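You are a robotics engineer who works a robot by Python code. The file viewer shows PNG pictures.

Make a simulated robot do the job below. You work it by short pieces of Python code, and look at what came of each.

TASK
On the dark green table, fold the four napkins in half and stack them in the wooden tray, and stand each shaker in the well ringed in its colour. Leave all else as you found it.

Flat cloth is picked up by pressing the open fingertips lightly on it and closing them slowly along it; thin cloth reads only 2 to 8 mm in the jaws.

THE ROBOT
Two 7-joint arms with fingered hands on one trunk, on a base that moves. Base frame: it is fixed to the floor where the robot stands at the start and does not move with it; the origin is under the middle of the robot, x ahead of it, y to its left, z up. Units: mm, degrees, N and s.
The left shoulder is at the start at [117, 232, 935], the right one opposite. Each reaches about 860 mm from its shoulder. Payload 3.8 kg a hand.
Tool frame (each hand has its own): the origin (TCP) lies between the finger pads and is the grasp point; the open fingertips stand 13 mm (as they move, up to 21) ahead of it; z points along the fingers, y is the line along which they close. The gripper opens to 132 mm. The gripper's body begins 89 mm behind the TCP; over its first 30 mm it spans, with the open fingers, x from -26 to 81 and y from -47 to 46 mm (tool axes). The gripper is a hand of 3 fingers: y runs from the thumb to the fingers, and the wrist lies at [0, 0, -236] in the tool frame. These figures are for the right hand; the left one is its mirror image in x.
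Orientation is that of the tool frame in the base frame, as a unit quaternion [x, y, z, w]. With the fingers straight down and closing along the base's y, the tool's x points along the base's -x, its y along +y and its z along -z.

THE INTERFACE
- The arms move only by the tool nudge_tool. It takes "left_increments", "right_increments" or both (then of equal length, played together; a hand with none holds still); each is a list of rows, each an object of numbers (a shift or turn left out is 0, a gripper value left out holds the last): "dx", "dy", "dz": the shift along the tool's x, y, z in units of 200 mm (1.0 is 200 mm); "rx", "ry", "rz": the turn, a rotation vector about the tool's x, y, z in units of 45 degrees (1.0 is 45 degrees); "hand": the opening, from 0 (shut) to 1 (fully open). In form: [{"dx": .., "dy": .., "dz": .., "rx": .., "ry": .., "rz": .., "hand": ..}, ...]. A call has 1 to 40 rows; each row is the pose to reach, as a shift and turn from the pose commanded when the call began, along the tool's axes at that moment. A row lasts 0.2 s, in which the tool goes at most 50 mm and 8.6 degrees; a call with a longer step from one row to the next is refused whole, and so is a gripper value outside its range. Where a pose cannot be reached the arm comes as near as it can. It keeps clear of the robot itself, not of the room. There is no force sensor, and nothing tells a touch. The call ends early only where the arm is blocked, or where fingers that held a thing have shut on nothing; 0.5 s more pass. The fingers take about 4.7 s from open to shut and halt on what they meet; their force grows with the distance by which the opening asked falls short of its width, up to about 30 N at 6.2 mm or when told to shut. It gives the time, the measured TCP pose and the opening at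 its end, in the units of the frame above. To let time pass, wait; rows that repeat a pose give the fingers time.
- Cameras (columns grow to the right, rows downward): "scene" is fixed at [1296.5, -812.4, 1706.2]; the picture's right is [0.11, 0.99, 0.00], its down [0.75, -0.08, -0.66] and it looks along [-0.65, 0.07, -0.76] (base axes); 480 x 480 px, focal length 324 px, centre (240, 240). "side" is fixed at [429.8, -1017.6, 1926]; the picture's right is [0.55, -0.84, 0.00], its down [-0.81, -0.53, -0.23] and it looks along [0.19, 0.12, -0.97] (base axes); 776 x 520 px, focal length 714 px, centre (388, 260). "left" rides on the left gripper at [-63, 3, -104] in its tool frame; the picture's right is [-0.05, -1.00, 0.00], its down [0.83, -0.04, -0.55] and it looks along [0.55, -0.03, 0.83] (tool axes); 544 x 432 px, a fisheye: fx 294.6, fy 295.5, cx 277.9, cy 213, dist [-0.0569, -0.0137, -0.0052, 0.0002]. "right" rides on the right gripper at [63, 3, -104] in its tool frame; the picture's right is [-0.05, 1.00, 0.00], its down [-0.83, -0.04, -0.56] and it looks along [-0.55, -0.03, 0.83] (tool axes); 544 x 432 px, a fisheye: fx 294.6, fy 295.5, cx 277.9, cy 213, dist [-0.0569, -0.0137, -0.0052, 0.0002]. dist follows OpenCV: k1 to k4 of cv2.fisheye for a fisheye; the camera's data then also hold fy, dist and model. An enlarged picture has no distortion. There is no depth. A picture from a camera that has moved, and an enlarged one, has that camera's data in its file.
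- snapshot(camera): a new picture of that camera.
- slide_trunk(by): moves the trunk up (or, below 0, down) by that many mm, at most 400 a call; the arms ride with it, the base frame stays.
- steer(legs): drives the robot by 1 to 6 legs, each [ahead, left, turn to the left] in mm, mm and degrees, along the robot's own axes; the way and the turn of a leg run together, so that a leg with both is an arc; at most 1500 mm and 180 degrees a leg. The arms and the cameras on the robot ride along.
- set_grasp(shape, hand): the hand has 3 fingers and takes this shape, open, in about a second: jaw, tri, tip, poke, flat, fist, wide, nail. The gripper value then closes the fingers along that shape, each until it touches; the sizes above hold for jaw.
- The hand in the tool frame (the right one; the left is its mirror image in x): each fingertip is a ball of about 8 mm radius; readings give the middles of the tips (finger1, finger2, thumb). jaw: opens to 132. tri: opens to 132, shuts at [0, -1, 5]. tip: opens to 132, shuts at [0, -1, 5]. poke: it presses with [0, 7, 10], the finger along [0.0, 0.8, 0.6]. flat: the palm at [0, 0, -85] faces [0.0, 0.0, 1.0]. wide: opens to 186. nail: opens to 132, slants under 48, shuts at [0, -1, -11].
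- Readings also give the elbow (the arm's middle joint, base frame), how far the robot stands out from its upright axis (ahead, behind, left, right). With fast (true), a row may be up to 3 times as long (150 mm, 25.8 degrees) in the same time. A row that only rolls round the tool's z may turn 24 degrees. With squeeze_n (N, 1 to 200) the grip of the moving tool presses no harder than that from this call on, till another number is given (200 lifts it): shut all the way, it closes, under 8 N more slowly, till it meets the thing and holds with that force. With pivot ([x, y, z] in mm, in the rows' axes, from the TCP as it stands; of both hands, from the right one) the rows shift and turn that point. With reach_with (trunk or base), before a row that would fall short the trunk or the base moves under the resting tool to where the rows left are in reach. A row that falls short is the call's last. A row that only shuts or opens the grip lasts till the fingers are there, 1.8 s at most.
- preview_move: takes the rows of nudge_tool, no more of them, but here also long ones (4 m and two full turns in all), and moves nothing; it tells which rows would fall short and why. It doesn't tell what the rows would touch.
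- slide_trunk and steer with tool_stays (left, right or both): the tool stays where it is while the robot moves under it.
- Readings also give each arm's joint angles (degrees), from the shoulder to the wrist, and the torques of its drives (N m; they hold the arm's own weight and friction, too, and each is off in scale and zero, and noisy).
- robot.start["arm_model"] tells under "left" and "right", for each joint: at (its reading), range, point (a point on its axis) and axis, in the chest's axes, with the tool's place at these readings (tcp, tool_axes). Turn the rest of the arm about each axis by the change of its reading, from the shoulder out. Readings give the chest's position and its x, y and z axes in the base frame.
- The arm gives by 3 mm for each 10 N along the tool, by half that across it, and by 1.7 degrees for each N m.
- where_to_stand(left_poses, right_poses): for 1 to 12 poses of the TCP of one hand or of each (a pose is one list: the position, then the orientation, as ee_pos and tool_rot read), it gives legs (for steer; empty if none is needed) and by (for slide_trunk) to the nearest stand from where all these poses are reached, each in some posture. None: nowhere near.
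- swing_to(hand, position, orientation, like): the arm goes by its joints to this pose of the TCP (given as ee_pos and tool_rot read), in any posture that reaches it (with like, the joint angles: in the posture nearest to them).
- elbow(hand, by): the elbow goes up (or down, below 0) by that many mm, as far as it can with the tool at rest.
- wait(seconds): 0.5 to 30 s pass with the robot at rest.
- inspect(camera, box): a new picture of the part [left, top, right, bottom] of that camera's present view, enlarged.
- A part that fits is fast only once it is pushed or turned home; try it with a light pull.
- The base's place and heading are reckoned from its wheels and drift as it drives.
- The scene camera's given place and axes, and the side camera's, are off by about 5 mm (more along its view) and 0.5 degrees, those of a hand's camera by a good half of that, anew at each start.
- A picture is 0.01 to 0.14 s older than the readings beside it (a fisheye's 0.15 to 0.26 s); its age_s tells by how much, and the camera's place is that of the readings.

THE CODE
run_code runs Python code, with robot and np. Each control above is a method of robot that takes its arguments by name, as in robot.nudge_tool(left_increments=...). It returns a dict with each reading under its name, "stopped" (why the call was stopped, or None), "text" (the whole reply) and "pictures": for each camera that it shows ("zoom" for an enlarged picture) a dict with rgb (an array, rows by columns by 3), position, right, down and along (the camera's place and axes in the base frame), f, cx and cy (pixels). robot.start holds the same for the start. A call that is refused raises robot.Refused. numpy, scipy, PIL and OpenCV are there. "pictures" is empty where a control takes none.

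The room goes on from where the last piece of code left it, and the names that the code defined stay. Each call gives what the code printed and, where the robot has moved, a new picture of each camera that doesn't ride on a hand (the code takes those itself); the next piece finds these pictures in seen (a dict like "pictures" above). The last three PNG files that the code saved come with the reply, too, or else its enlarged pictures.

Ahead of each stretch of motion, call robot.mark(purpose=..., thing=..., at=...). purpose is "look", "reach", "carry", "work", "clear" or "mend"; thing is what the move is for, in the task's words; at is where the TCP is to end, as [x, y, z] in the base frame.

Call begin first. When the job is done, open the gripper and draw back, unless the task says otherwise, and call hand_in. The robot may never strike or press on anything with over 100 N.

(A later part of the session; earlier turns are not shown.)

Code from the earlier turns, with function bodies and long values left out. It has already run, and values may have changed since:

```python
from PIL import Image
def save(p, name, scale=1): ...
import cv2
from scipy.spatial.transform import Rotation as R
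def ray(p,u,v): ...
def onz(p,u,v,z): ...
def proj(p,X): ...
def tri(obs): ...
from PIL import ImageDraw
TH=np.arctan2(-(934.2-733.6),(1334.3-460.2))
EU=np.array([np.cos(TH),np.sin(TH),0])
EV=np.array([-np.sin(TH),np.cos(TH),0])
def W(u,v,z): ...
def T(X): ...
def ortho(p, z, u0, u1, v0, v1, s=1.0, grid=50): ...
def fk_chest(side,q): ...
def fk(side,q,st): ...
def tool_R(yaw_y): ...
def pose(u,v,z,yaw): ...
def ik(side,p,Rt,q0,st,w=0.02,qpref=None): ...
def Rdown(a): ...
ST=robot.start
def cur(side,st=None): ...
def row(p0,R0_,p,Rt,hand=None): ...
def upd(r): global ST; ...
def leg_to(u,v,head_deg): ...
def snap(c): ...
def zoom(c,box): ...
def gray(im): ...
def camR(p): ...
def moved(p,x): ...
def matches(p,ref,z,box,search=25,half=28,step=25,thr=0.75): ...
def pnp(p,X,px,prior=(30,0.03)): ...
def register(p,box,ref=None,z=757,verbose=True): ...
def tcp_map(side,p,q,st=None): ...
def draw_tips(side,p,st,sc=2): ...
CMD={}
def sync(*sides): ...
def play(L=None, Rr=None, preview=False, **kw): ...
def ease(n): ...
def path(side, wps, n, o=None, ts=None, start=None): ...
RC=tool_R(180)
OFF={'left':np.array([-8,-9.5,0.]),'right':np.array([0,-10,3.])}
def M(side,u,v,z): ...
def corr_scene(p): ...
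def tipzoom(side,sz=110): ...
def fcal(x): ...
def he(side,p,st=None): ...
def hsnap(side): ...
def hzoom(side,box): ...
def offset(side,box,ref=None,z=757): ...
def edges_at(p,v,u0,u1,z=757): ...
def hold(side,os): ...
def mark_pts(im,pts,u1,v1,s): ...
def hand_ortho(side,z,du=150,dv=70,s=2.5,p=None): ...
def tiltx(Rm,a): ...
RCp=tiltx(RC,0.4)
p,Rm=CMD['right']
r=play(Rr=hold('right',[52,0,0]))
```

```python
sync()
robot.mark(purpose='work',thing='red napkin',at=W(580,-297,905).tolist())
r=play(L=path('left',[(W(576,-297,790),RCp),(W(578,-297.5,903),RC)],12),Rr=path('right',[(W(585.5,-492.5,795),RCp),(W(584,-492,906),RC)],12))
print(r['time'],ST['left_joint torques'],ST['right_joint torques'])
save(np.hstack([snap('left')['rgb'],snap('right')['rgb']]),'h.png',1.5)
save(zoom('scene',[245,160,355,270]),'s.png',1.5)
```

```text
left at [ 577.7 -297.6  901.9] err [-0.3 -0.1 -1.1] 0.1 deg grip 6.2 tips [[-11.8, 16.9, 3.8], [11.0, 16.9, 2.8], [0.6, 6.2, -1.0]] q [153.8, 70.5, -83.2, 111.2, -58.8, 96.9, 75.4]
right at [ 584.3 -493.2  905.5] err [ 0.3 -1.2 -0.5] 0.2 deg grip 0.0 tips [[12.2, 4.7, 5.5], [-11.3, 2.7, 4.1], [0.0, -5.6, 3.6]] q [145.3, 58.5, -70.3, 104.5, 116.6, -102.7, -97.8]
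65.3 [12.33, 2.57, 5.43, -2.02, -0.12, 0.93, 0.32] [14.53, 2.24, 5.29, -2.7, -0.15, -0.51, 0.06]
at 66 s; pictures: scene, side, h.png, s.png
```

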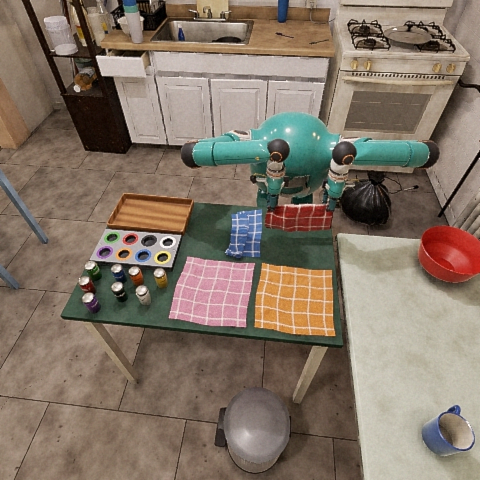

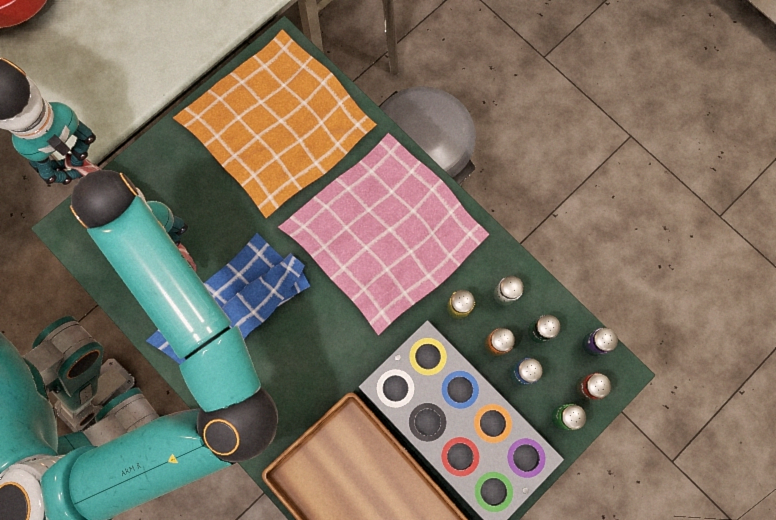

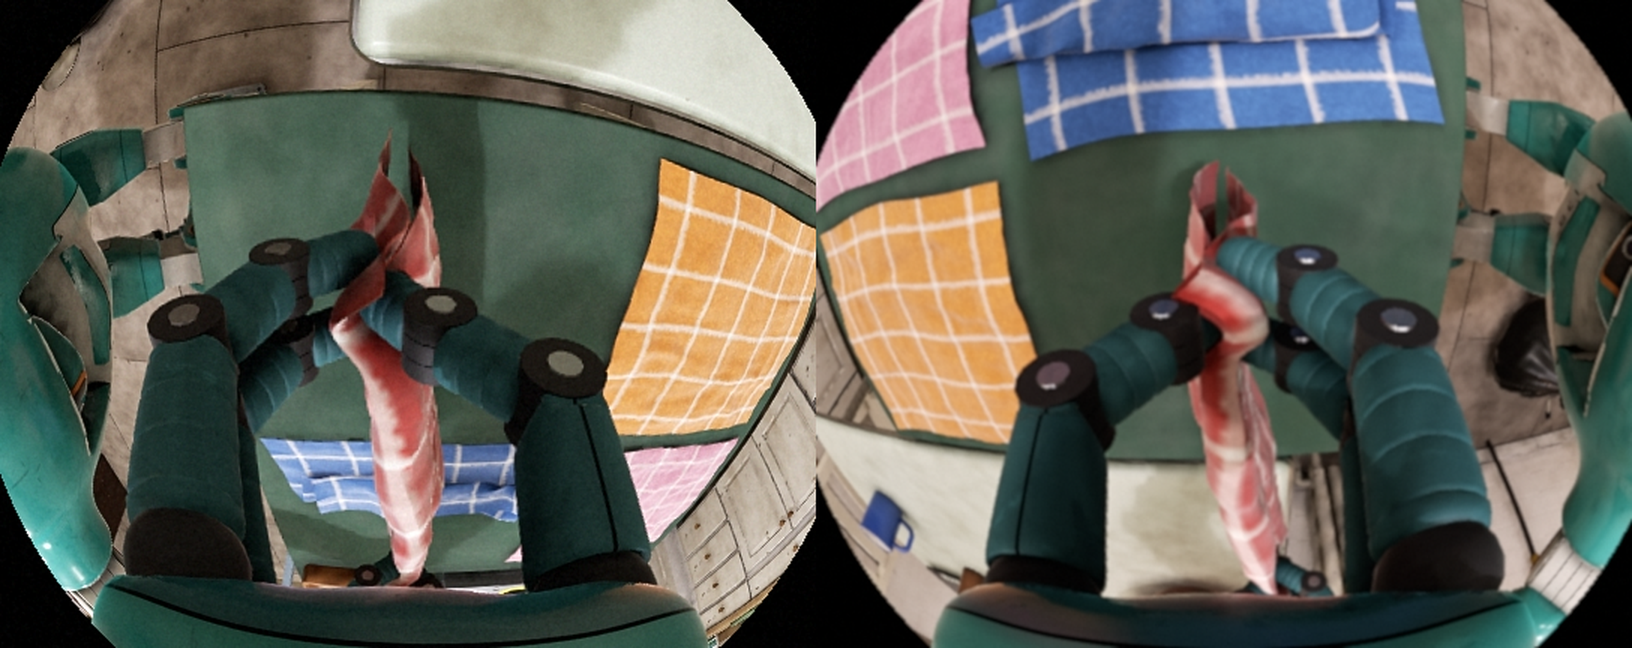

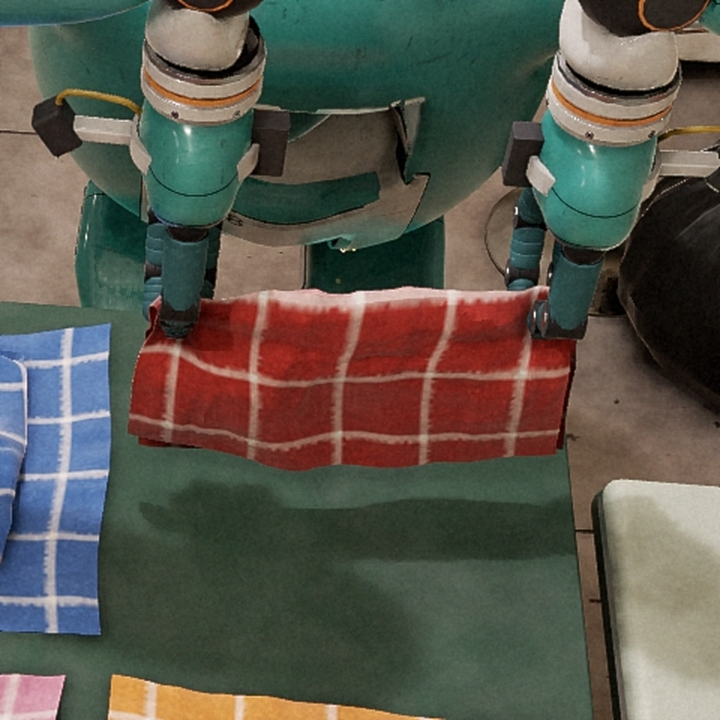

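```python
pL=hsnap('left'); P,Rt=cur('left')
def onx(p,P,Rt,u,v,x):
    o,d=ray(p,u,v); o=Rt.T@(o-P); d=Rt.T@d; return o+d*(x-o[0])/d[0]
for n,(u,v),x in [('thumb DIP',(443,303),-9.5),('thumb PIP',(565,361),-9.5),('f DIP',(277,247),-9.5-11),('f PIP',(181,314),-21)]:
    print(n,onx(pL,P,Rt,u/1.5,v/1.5,x))
zs=corr_scene(zoom('scene',[255,190,345,240]))
def onu(p,px,py,u):
    o,d=ray(p,px,py); return T(o+d*(u-o@EU)/(d@EU))
def ortho_u(p,u,v0,v1,z0,z1,s=3,grid=25):
    nv=int((v1-v0)*s); nz=int((z1-z0)*s); vv=v1-(np.arange(nv)+.5)/s; zz=z1-(np.arange(nz)+.5)/s
    V,Z=np.meshgrid(vv,zz); X=u*EU+V.reshape(-1,1)*EV+Z.reshape(-1,1)*np.array([0,0,1.])
    px=proj(p,X).astype(np.float32)-0.5; I=Image.fromarray(cv2.remap(p['rgb'],px[:,0].reshape(nz,nv),px[:,1].reshape(nz,nv),cv2.INTER_CUBIC)); d=ImageDraw.Draw(I,'RGBA')
    for z in np.arange(np.ceil(z0/grid)*grid,z1,grid): d.line([(0,(z1-z)*s),(nv,(z1-z)*s)],fill=(0,255,255,70)); d.text((2,(z1-z)*s),'%d'%z,fill=(255,255,0,255))
    for v in np.arange(np.ceil(v0/grid)*grid,v1,grid): d.line([((v1-v)*s,0),((v1-v)*s,nz)],fill=(0,255,255,70)); d.text(((v1-v)*s+2,2),'%d'%v,fill=(255,255,0,255))
    return np.array(I)
save(ortho_u(zs,584,-540,-230,770,960),'o.png')
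```

```text
thumb DIP [ -9.5  -8.2 -16.2]
thumb PIP [ -9.5 -33.6 -37.3]
f DIP [-20.5  33.2 -10.9]
f PIP [-21.   44.9 -42.9]
at 66 s; pictures: o.png
```

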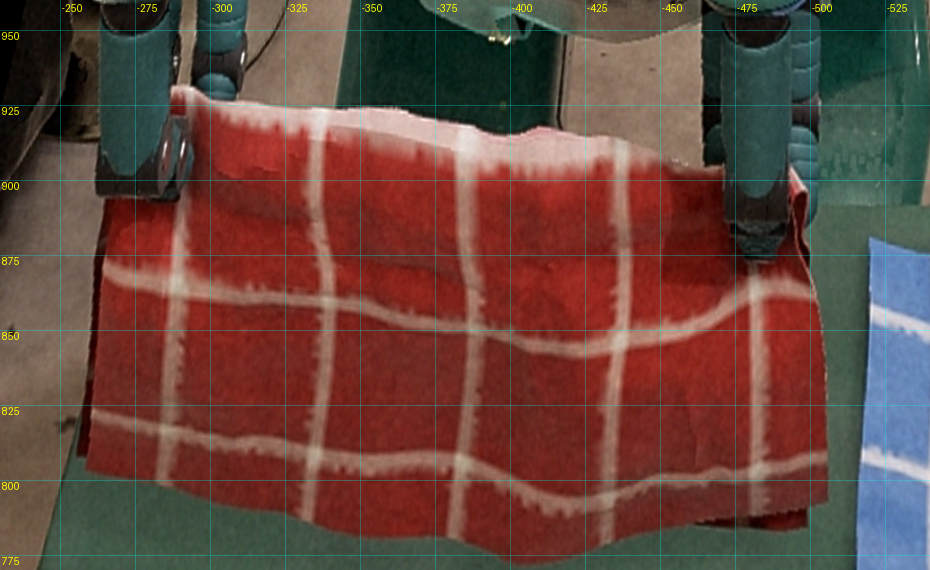

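```python
def laypath(side,du,v,z0=0,u0=0,n=20,tilt=20,off=np.zeros(3)):
    pts=[(484,868,0),(500,850,0.25),(525,831,0.55),(552,812,0.85),(577,797,1)]
    return path(side,[(W(*(np.array([u+du+u0,v,z+z0])+off)),tiltx(RC,-tilt*t)) for u,z,t in pts],n)
sv=dict(CMD)
aL=(W(478,-474,922),RC); aR=(W(474,-668.5,925),RC)
CMD['left']=aL;CMD['right']=aR
lL=laypath('left',4,-474,3); lR=laypath('right',0,-668.5,5)
CMD.update(sv)
mL=path('left',[(W(545,-360,921),RC),aL],12,ts=[0,.36,1]); mR=path('right',[(W(548,-554.5,924),RC),aR],12,ts=[0,.36,1])
t=play(L=mL+lL,Rr=mR+lR,preview=True); print(t)
if 'every row' in t:
    robot.mark(purpose='carry',thing='red napkin',at=W(577,-880,797).tolist())
    r=play(L=mL,Rr=mR)
    r=upd(robot.steer(legs=[leg_to(127.5,-830,np.degrees(TH))])); sync()
    print(T(r['left_ee_pos']),T(r['right_ee_pos']),T(list(r['robot x, y, heading'][:2])+[0]),r['robot x, y, heading'])
    pL=hsnap('left');pR=hsnap('right')
    save(np.hstack([pL['rgb'],pR['rgb']]),'h.png',1.5)
    save(np.hstack([ortho(pL,794,420,720,-1170,-780,2,25),ortho(pR,795,420,720,-1170,-780,2,25)]),'o.png')
```

```text
every row is in reach
left fingertips at the last pose, as now bent (base frame): [[447.0, -576.0, 801.0], [442.0, -599.0, 802.0], [456.0, -590.0, 802.0]]
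right fingertips at the last pose, as now bent (base frame): [[403.0, -792.0, 798.0], [411.0, -770.0, 799.0], [416.0, -783.0, 796.0]]
left at [ 478.1 -474.1  920.5] err [ 0.1 -0.1 -1.5] 0.5 deg grip 6.2 tips [[-11.8, 16.9, 3.8], [11.0, 16.9, 2.8], [0.6, 6.2, -1.0]] q [158.8, 40.6, -73.9, 105.0, -54.5, 94.1, 102.2]
right at [ 473.7 -669.7  924. ] err [-0.3 -1.2 -1. ] 0.2 deg grip 0.0 tips [[12.2, 4.7, 5.5], [-11.3, 2.7, 4.1], [0.0, -5.6, 3.6]] q [144.6, 95.9, -60.4, 129.3, 131.9, -108.9, -105.5]
[ 476.8 -884.8  920.3] [  472.1 -1080.8   923.8] [ 133.1 -832.9    0. ] [-56.6, -841.6, -13.5]
at 72 s; pictures: scene, side, h.png, o.png
```

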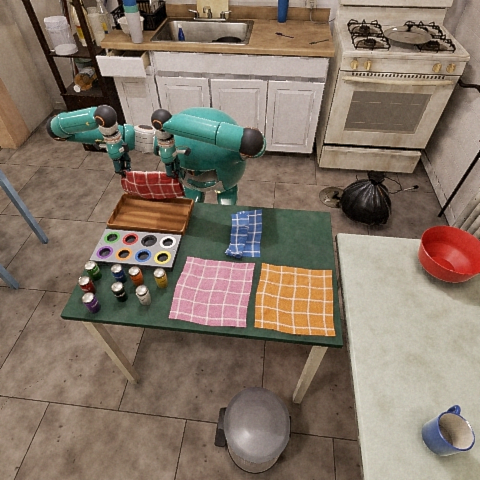

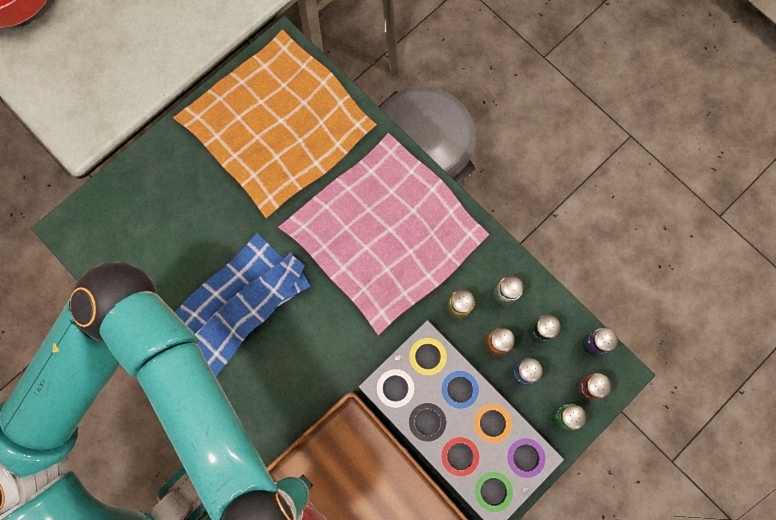

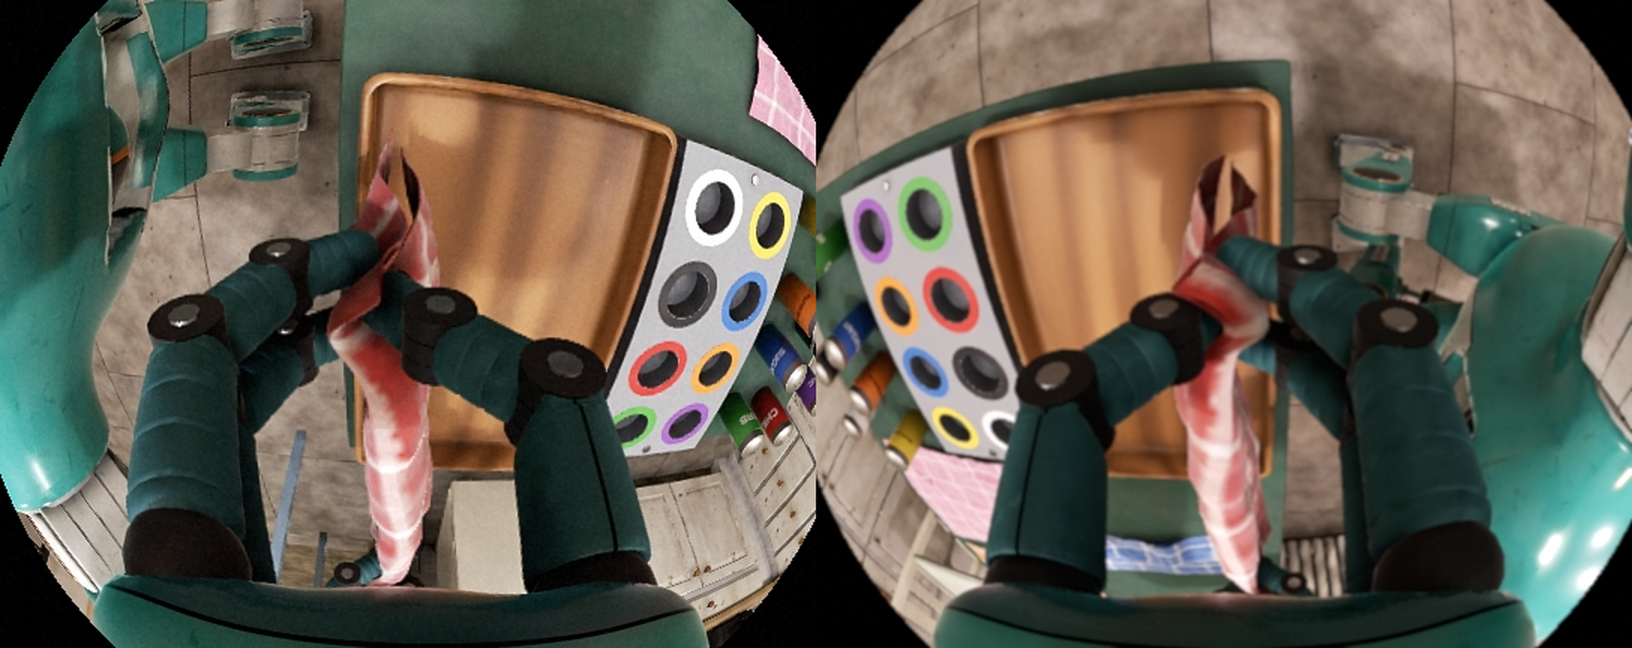

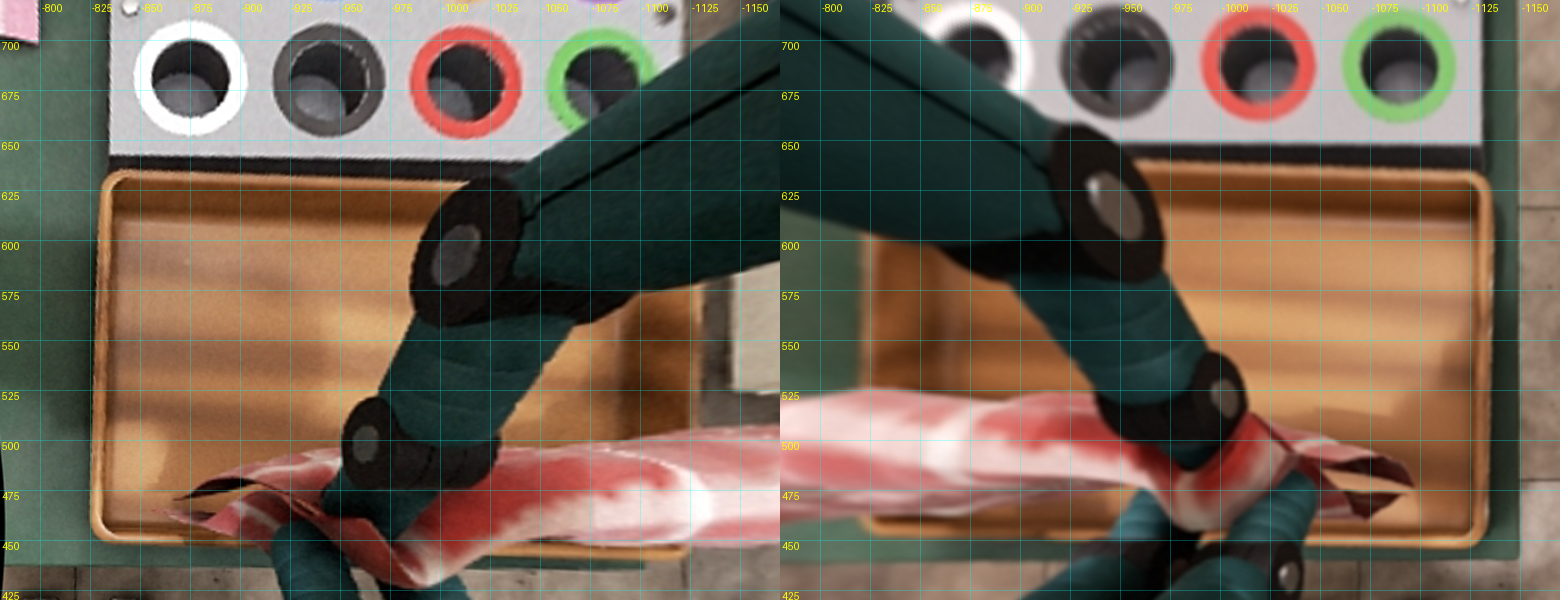

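```python
robot.mark(purpose='carry',thing='red napkin',at=W(572,-1078,802).tolist())
lL=laypath('left',3,-883,3,n=18); lR=laypath('right',-5,-1078,5,n=18)
t=play(L=lL,Rr=lR,preview=True); print(t)
if 'every row' in t:
    r=play(L=lL,Rr=lR)
    save(np.hstack([snap('left')['rgb'],snap('right')['rgb']]),'h.png',1.5)
    save(zoom('scene',[95,160,205,270]),'s.png',1.5)
```

```text
every row is in reach
left fingertips at the last pose, as now bent (base frame): [[354.0, -975.0, 802.0], [349.0, -998.0, 803.0], [363.0, -989.0, 803.0]]
right fingertips at the last pose, as now bent (base frame): [[307.0, -1189.0, 798.0], [315.0, -1166.0, 800.0], [320.0, -1179.0, 797.0]]
left at [ 579.7 -882.6  800.2] err [-0.3  0.4  0.2] 0.2 deg grip 5.1 tips [[-11.8, 16.9, 3.8], [11.0, 16.9, 2.8], [0.2, 6.9, 0.1]] q [138.2, 36.0, -80.4, 82.1, -57.0, 96.0, 78.0]
right at [  571.3 -1077.6   802.3] err [-0.7  0.4  0.3] 0.4 deg grip 0.0 tips [[12.2, 4.7, 5.5], [-11.6, 1.3, 4.0], [0.0, -5.6, 3.6]] q [125.6, 81.2, -73.2, 107.0, 119.6, -105.9, -121.9]
at 77 s; pictures: scene, side, h.png, s.png
```

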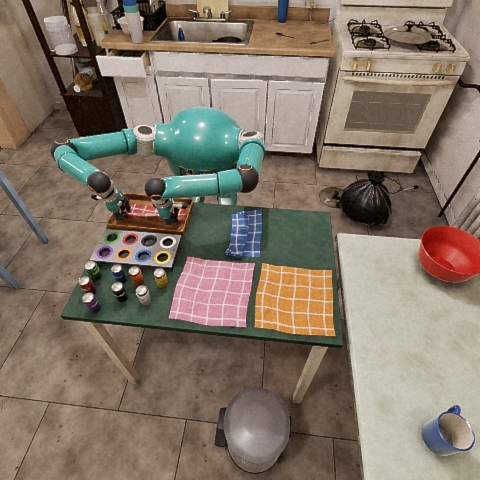

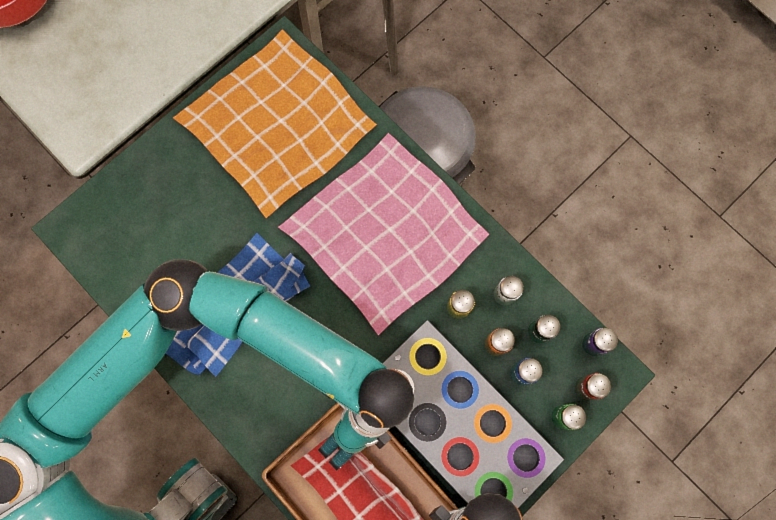

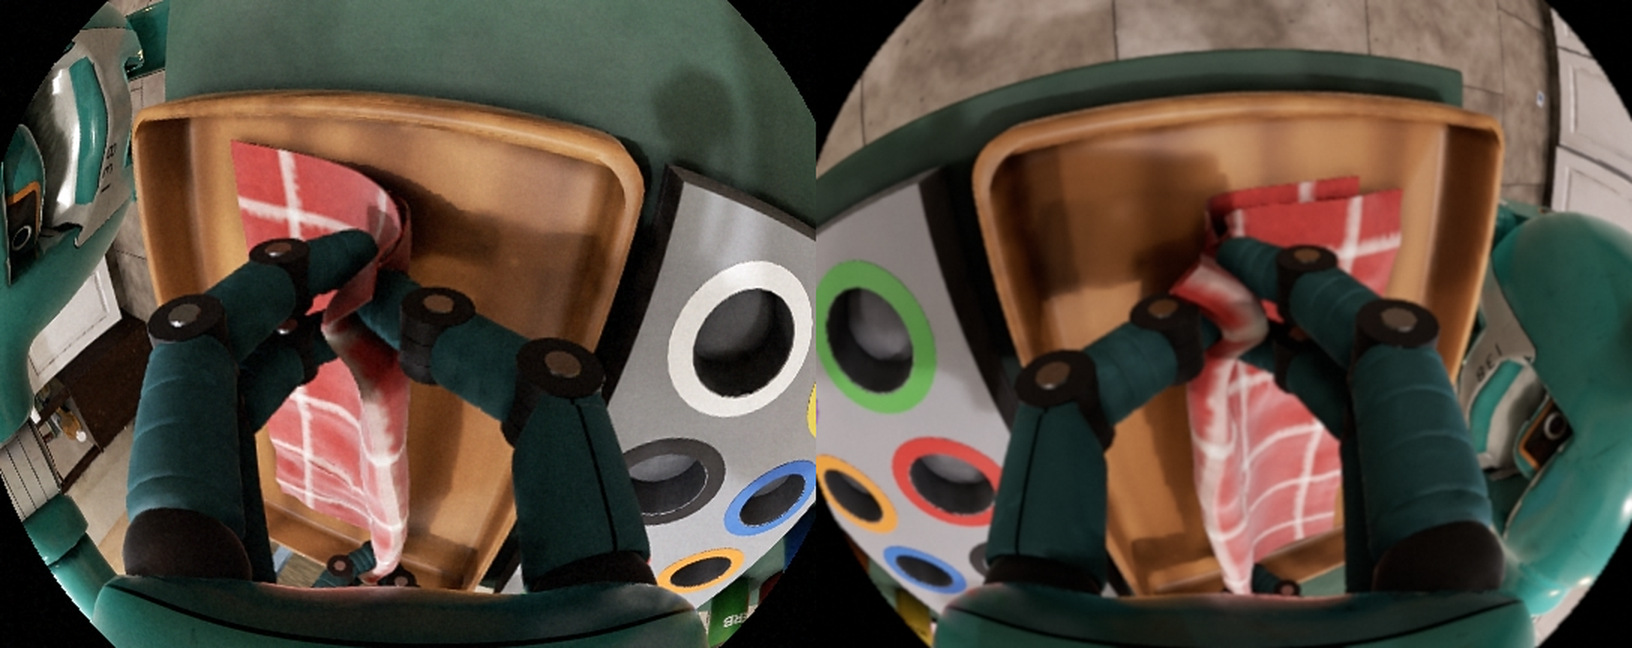

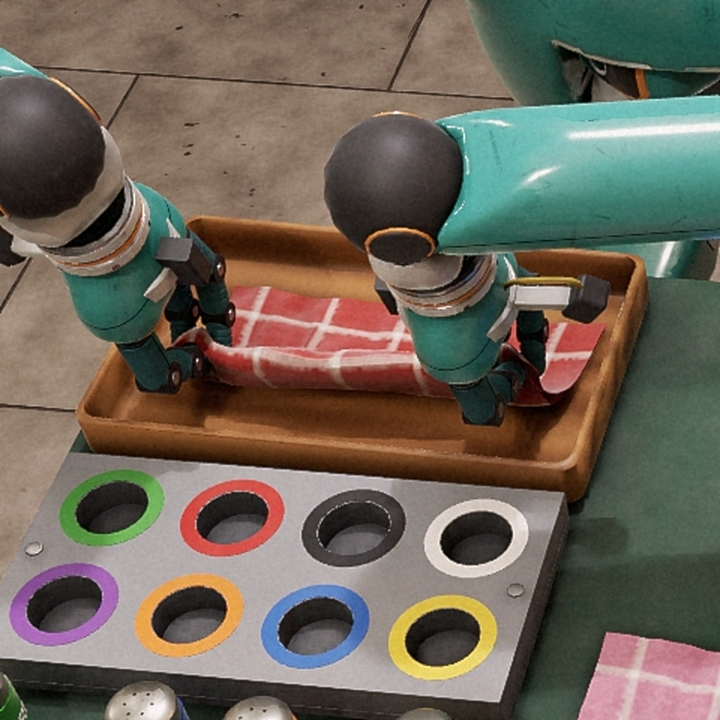

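```python
P,Rt=cur('left'); pL=hsnap('left'); pR=hsnap('right')
for n,(u,v),x in [('thumb DIP 45',(557,310),-9.5),('thumb PIP 45',(657,382),-9.5),('f DIP 45',(233,253),-21),('f PIP 45',(152,322),-21)]:
    print(n,onx(pL,P,Rt,u/1.5,v/1.5,x))
print('free corner L',T(onz(pL,232/1.5,140/1.5,766)),'R top',T(onz(pR,(1401-816)/1.5,188/1.5,768)),'R bottom',T(onz(pR,(1359-816)/1.5,177/1.5,767)))
save(np.hstack([ortho(pL,794,420,720,-1000,-780,2,25),ortho(pR,795,420,720,-1170,-950,2,25)]),'o.png',1.3)
```

```text
thumb DIP 45 [ -9.5 -36.8 -17. ]
thumb PIP 45 [ -9.5 -54.2 -44.4]
f DIP 45 [-21.   43.6 -15.9]
f PIP 45 [-21.   50.6 -46.3]
free corner L [ 486.4 -847.3  766. ] R top [  485.4 -1094.9   768. ] R bottom [  506.9 -1100.8   767. ]
at 77 s; pictures: o.png
```

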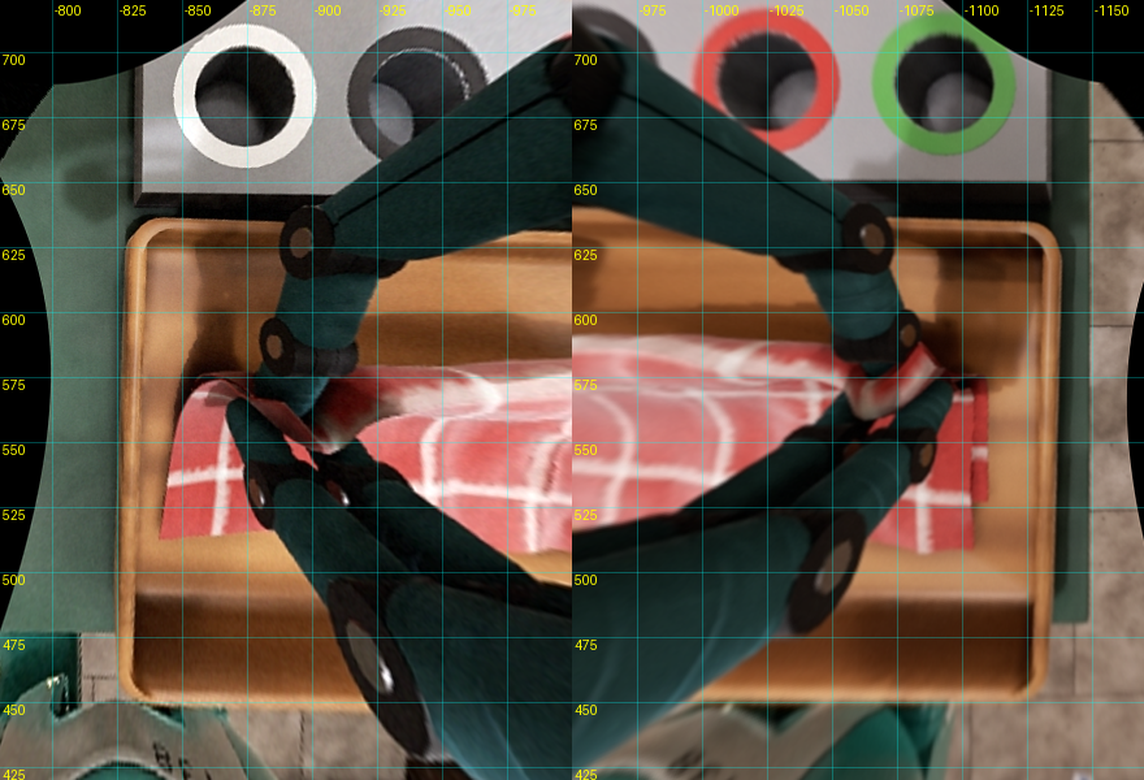

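```python
robot.mark(purpose='clear',thing='red napkin',at=W(625,-1078,860).tolist())
R20=tiltx(RC,-20)
def rel(side,v,u,z):
    s=[(W(u-3,v,z),R20,0),(W(u,v,z-3),R20,0),(W(u,v,z-2),R20,36),(W(u,v,z-2),R20,36)]
    s+=path(side,[(W(u+22,v,z+16),R20),(W(u+42,v,z+62),tiltx(RC,-8))],9,o=40,start=(s[-1][0],R20))
    return s
L=rel('left',-883,584,800); Rr=rel('right',-1078,580,799)
r=play(L=L,Rr=Rr)
save(np.hstack([snap('left')['rgb'],snap('right')['rgb']]),'h.png',1.5)
save(zoom('scene',[95,160,205,270]),'s.png',1.5)
```

```text
left at [ 625.6 -883.2  862.9] err [-0.4 -0.2  0.9] 0.1 deg grip 41.0 tips [[-11.8, 28.2, 6.1], [12.5, 28.2, 4.6], [-0.7, -28.8, 4.7]] q [146.1, 36.2, -79.6, 76.9, -62.4, 99.2, 75.1]
right at [  621.7 -1076.9   861.1] err [-0.3  1.1  0.1] 0.2 deg grip 39.4 tips [[12.3, 28.6, 5.0], [-11.4, 27.7, 5.5], [-0.4, -29.2, 4.3]] q [133.1, 79.9, -70.7, 101.1, 114.5, -107.9, -124.5]
at 80 s; pictures: scene, side, h.png, s.png
```

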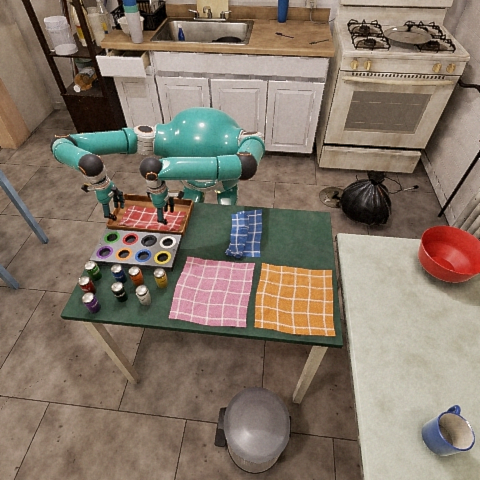

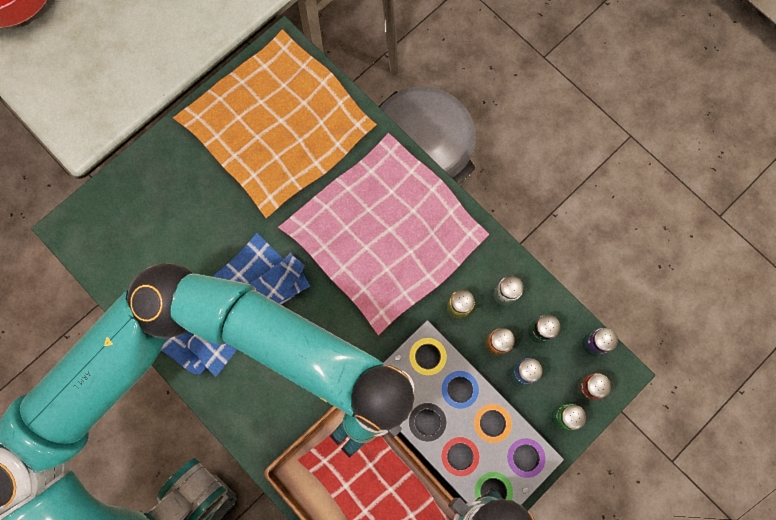

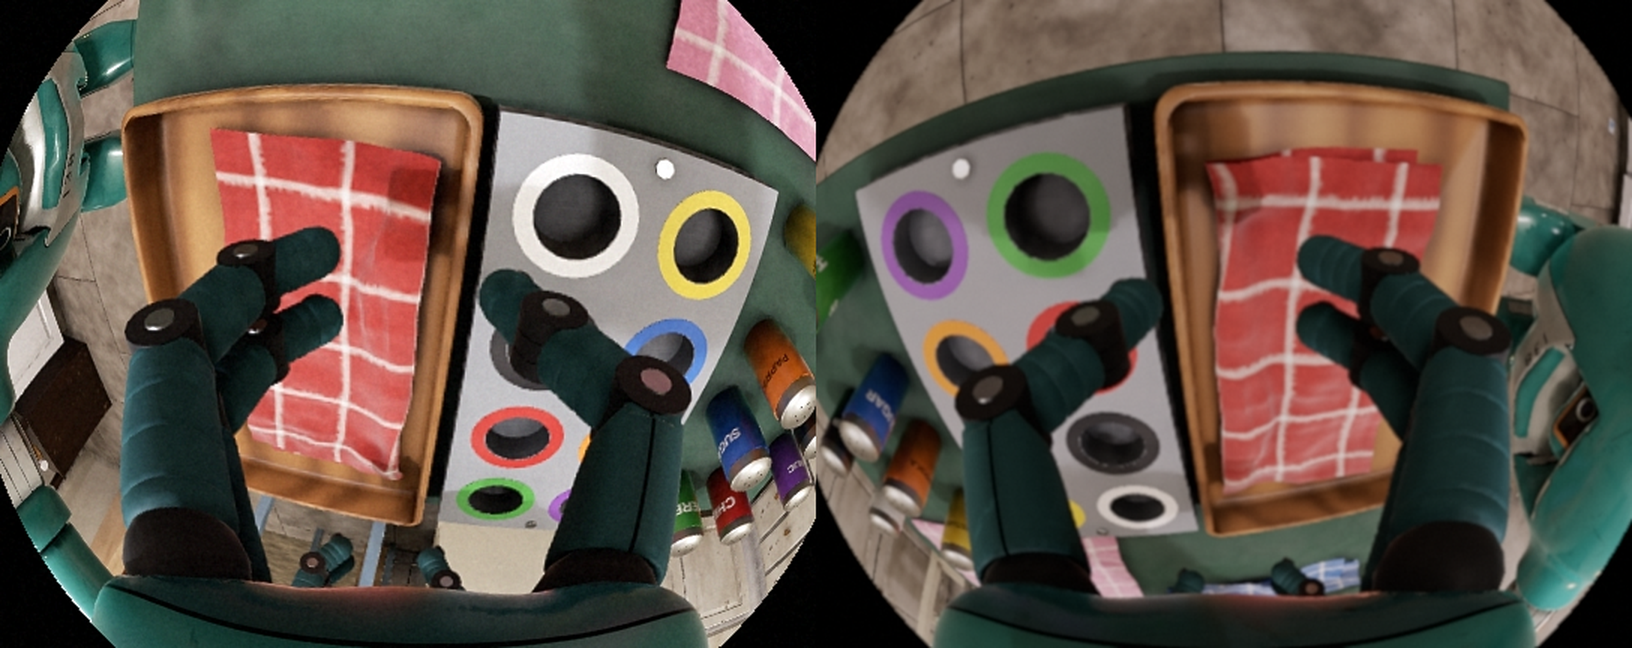

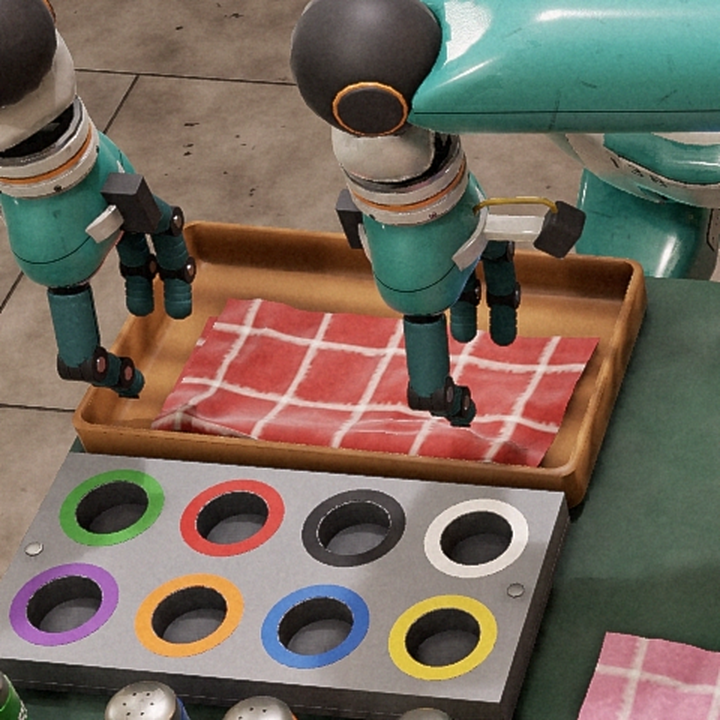

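```python
pL=hsnap('left'); pR=hsnap('right')
save(np.hstack([ortho(pL,768,440,660,-1130,-810,2.5,25),ortho(pR,769,440,660,-1140,-820,2.5,25)]),'o.png')
ZR=782
oL,_,qL=offset('left',(680,790,-1090,-840),z=ZR); oR,_,qR=offset('right',(680,790,-1090,-840),z=ZR)
```

```text
n 28 med err 0.34 shift [ 4.2 16.7 -5.3] rot [-0.6, -0.38, 0.78]
left tcp in map [ 631.4 -867.8  858.2] OFF [ -5.8 -15.4   4.7]
n 22 med err 0.46 shift [ 1.9 11.7 -6.1] rot [-0.53, -0.07, 0.14]
right tcp in map [  623.6 -1066.2   854.3] OFF [ -1.9 -10.7   6.8]
at 80 s; pictures: o.png
```

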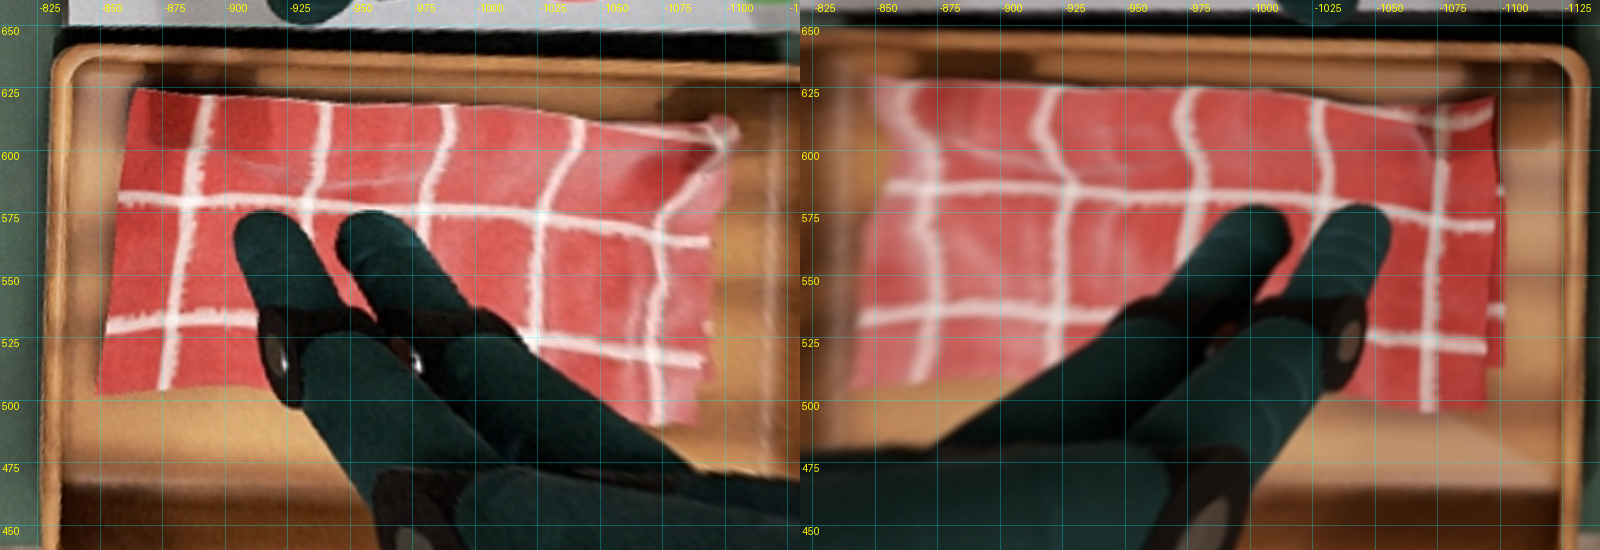

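```python
OFF['left']=np.array([-5.5,-15.5,3.5]);OFF['right']=np.array([0,-9.5,6.])
def rot_u(Rm,a): return R.from_rotvec(EU*np.radians(a)).as_matrix()@Rm
RLt=tiltx(rot_u(RC,-25),-2.6)
print('tool z in table frame',T(RLt[:,2]*100))
for t in ([-12,54,5],[12,54,5],[0,-54,4]): print(T(RLt@np.array(t,float)))
sl=path('left',[(M('left',610,-700,855),rot_u(RC,-12)),(M('left',587,-543,800),RLt)],18,o=90,ts=[0,.45,1])
sr=path('right',[(M('right',617,-820,852),RC),(M('right',613,-613,810),RCp)],18,o=90,ts=[0,.5,1])
ext_l=[(M('left',587,-543,771),RLt,90)]*3; ext_r=[(M('right',613,-613,774),RCp,90),(M('right',600,-680,769),RCp,90),(M('right',581,-755,769),RCp,90)]
print(play(L=sl+ext_l,Rr=sr+ext_r,preview=True))
```

```text
tool z in table frame [ -4.5 -42.2 -90.5]
[-54.2   9.8  -7.4]
[-54.2 -12.    2.8]
[53.8 -2.7 -5.8]
every row is in reach
left fingertips at the last pose, as now bent (base frame): [[417.0, -659.0, 766.0], [412.0, -680.0, 777.0], [470.0, -683.0, 770.0]]
right fingertips at the last pose, as now bent (base frame): [[365.0, -880.0, 770.0], [371.0, -857.0, 769.0], [424.0, -881.0, 771.0]]
at 80 s; pictures: scene, side
```

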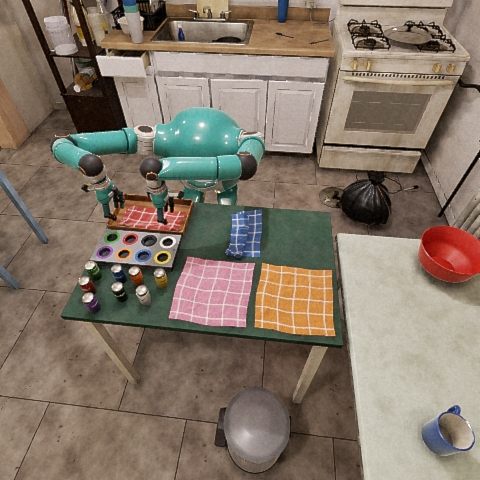

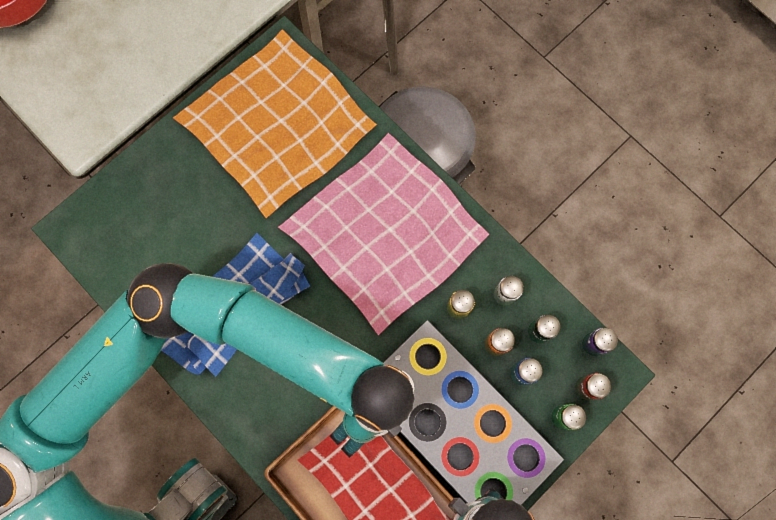

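```python
robot.mark(purpose='mend',thing='blue napkin',at=M('right',613,-613,775).tolist())
r=play(L=sl,Rr=sr)
print(ST['left_elbow'],ST['right_elbow'],ST['left_joint torques'],ST['right_joint torques'])
pL=hsnap('left');pR=hsnap('right')
save(np.hstack([pL['rgb'],pR['rgb']]),'h.png',1.5)
save(np.hstack([hand_ortho('left',761,dv=90,p=pL),hand_ortho('right',772,dv=90,p=pR)]),'o.png',1.3)
save(zoom('scene',[190,160,300,270]),'s.png',1.5)
```

```text
left at [ 581.4 -558.1  803.6] err [-0.1  0.4  0.1] 0.3 deg grip 85.4 tips [[-12.3, 51.6, 6.2], [12.2, 52.1, 4.8], [-0.6, -54.6, 3.9]] q [121.0, 107.2, -75.1, 115.8, -53.0, 77.6, 35.1]
right at [ 612.2 -621.9  815.3] err [-0.8  0.6 -0.7] 0.3 deg grip 88.1 tips [[12.1, 51.4, 4.7], [-11.6, 51.8, 6.1], [-0.3, -54.5, 4.0]] q [146.6, 5.6, -76.9, 49.9, 103.6, -96.2, -103.7]
[262.8, -367.2, 1005.8] [299.2, -992.9, 1014.0] [8.47, 4.08, 6.78, -0.7, 0.26, 0.15, 0.44] [17.17, 5.97, 4.84, -1.56, -0.1, 0.11, 0.05]
at 84 s; pictures: scene, side, h.png, o.png, s.png
```

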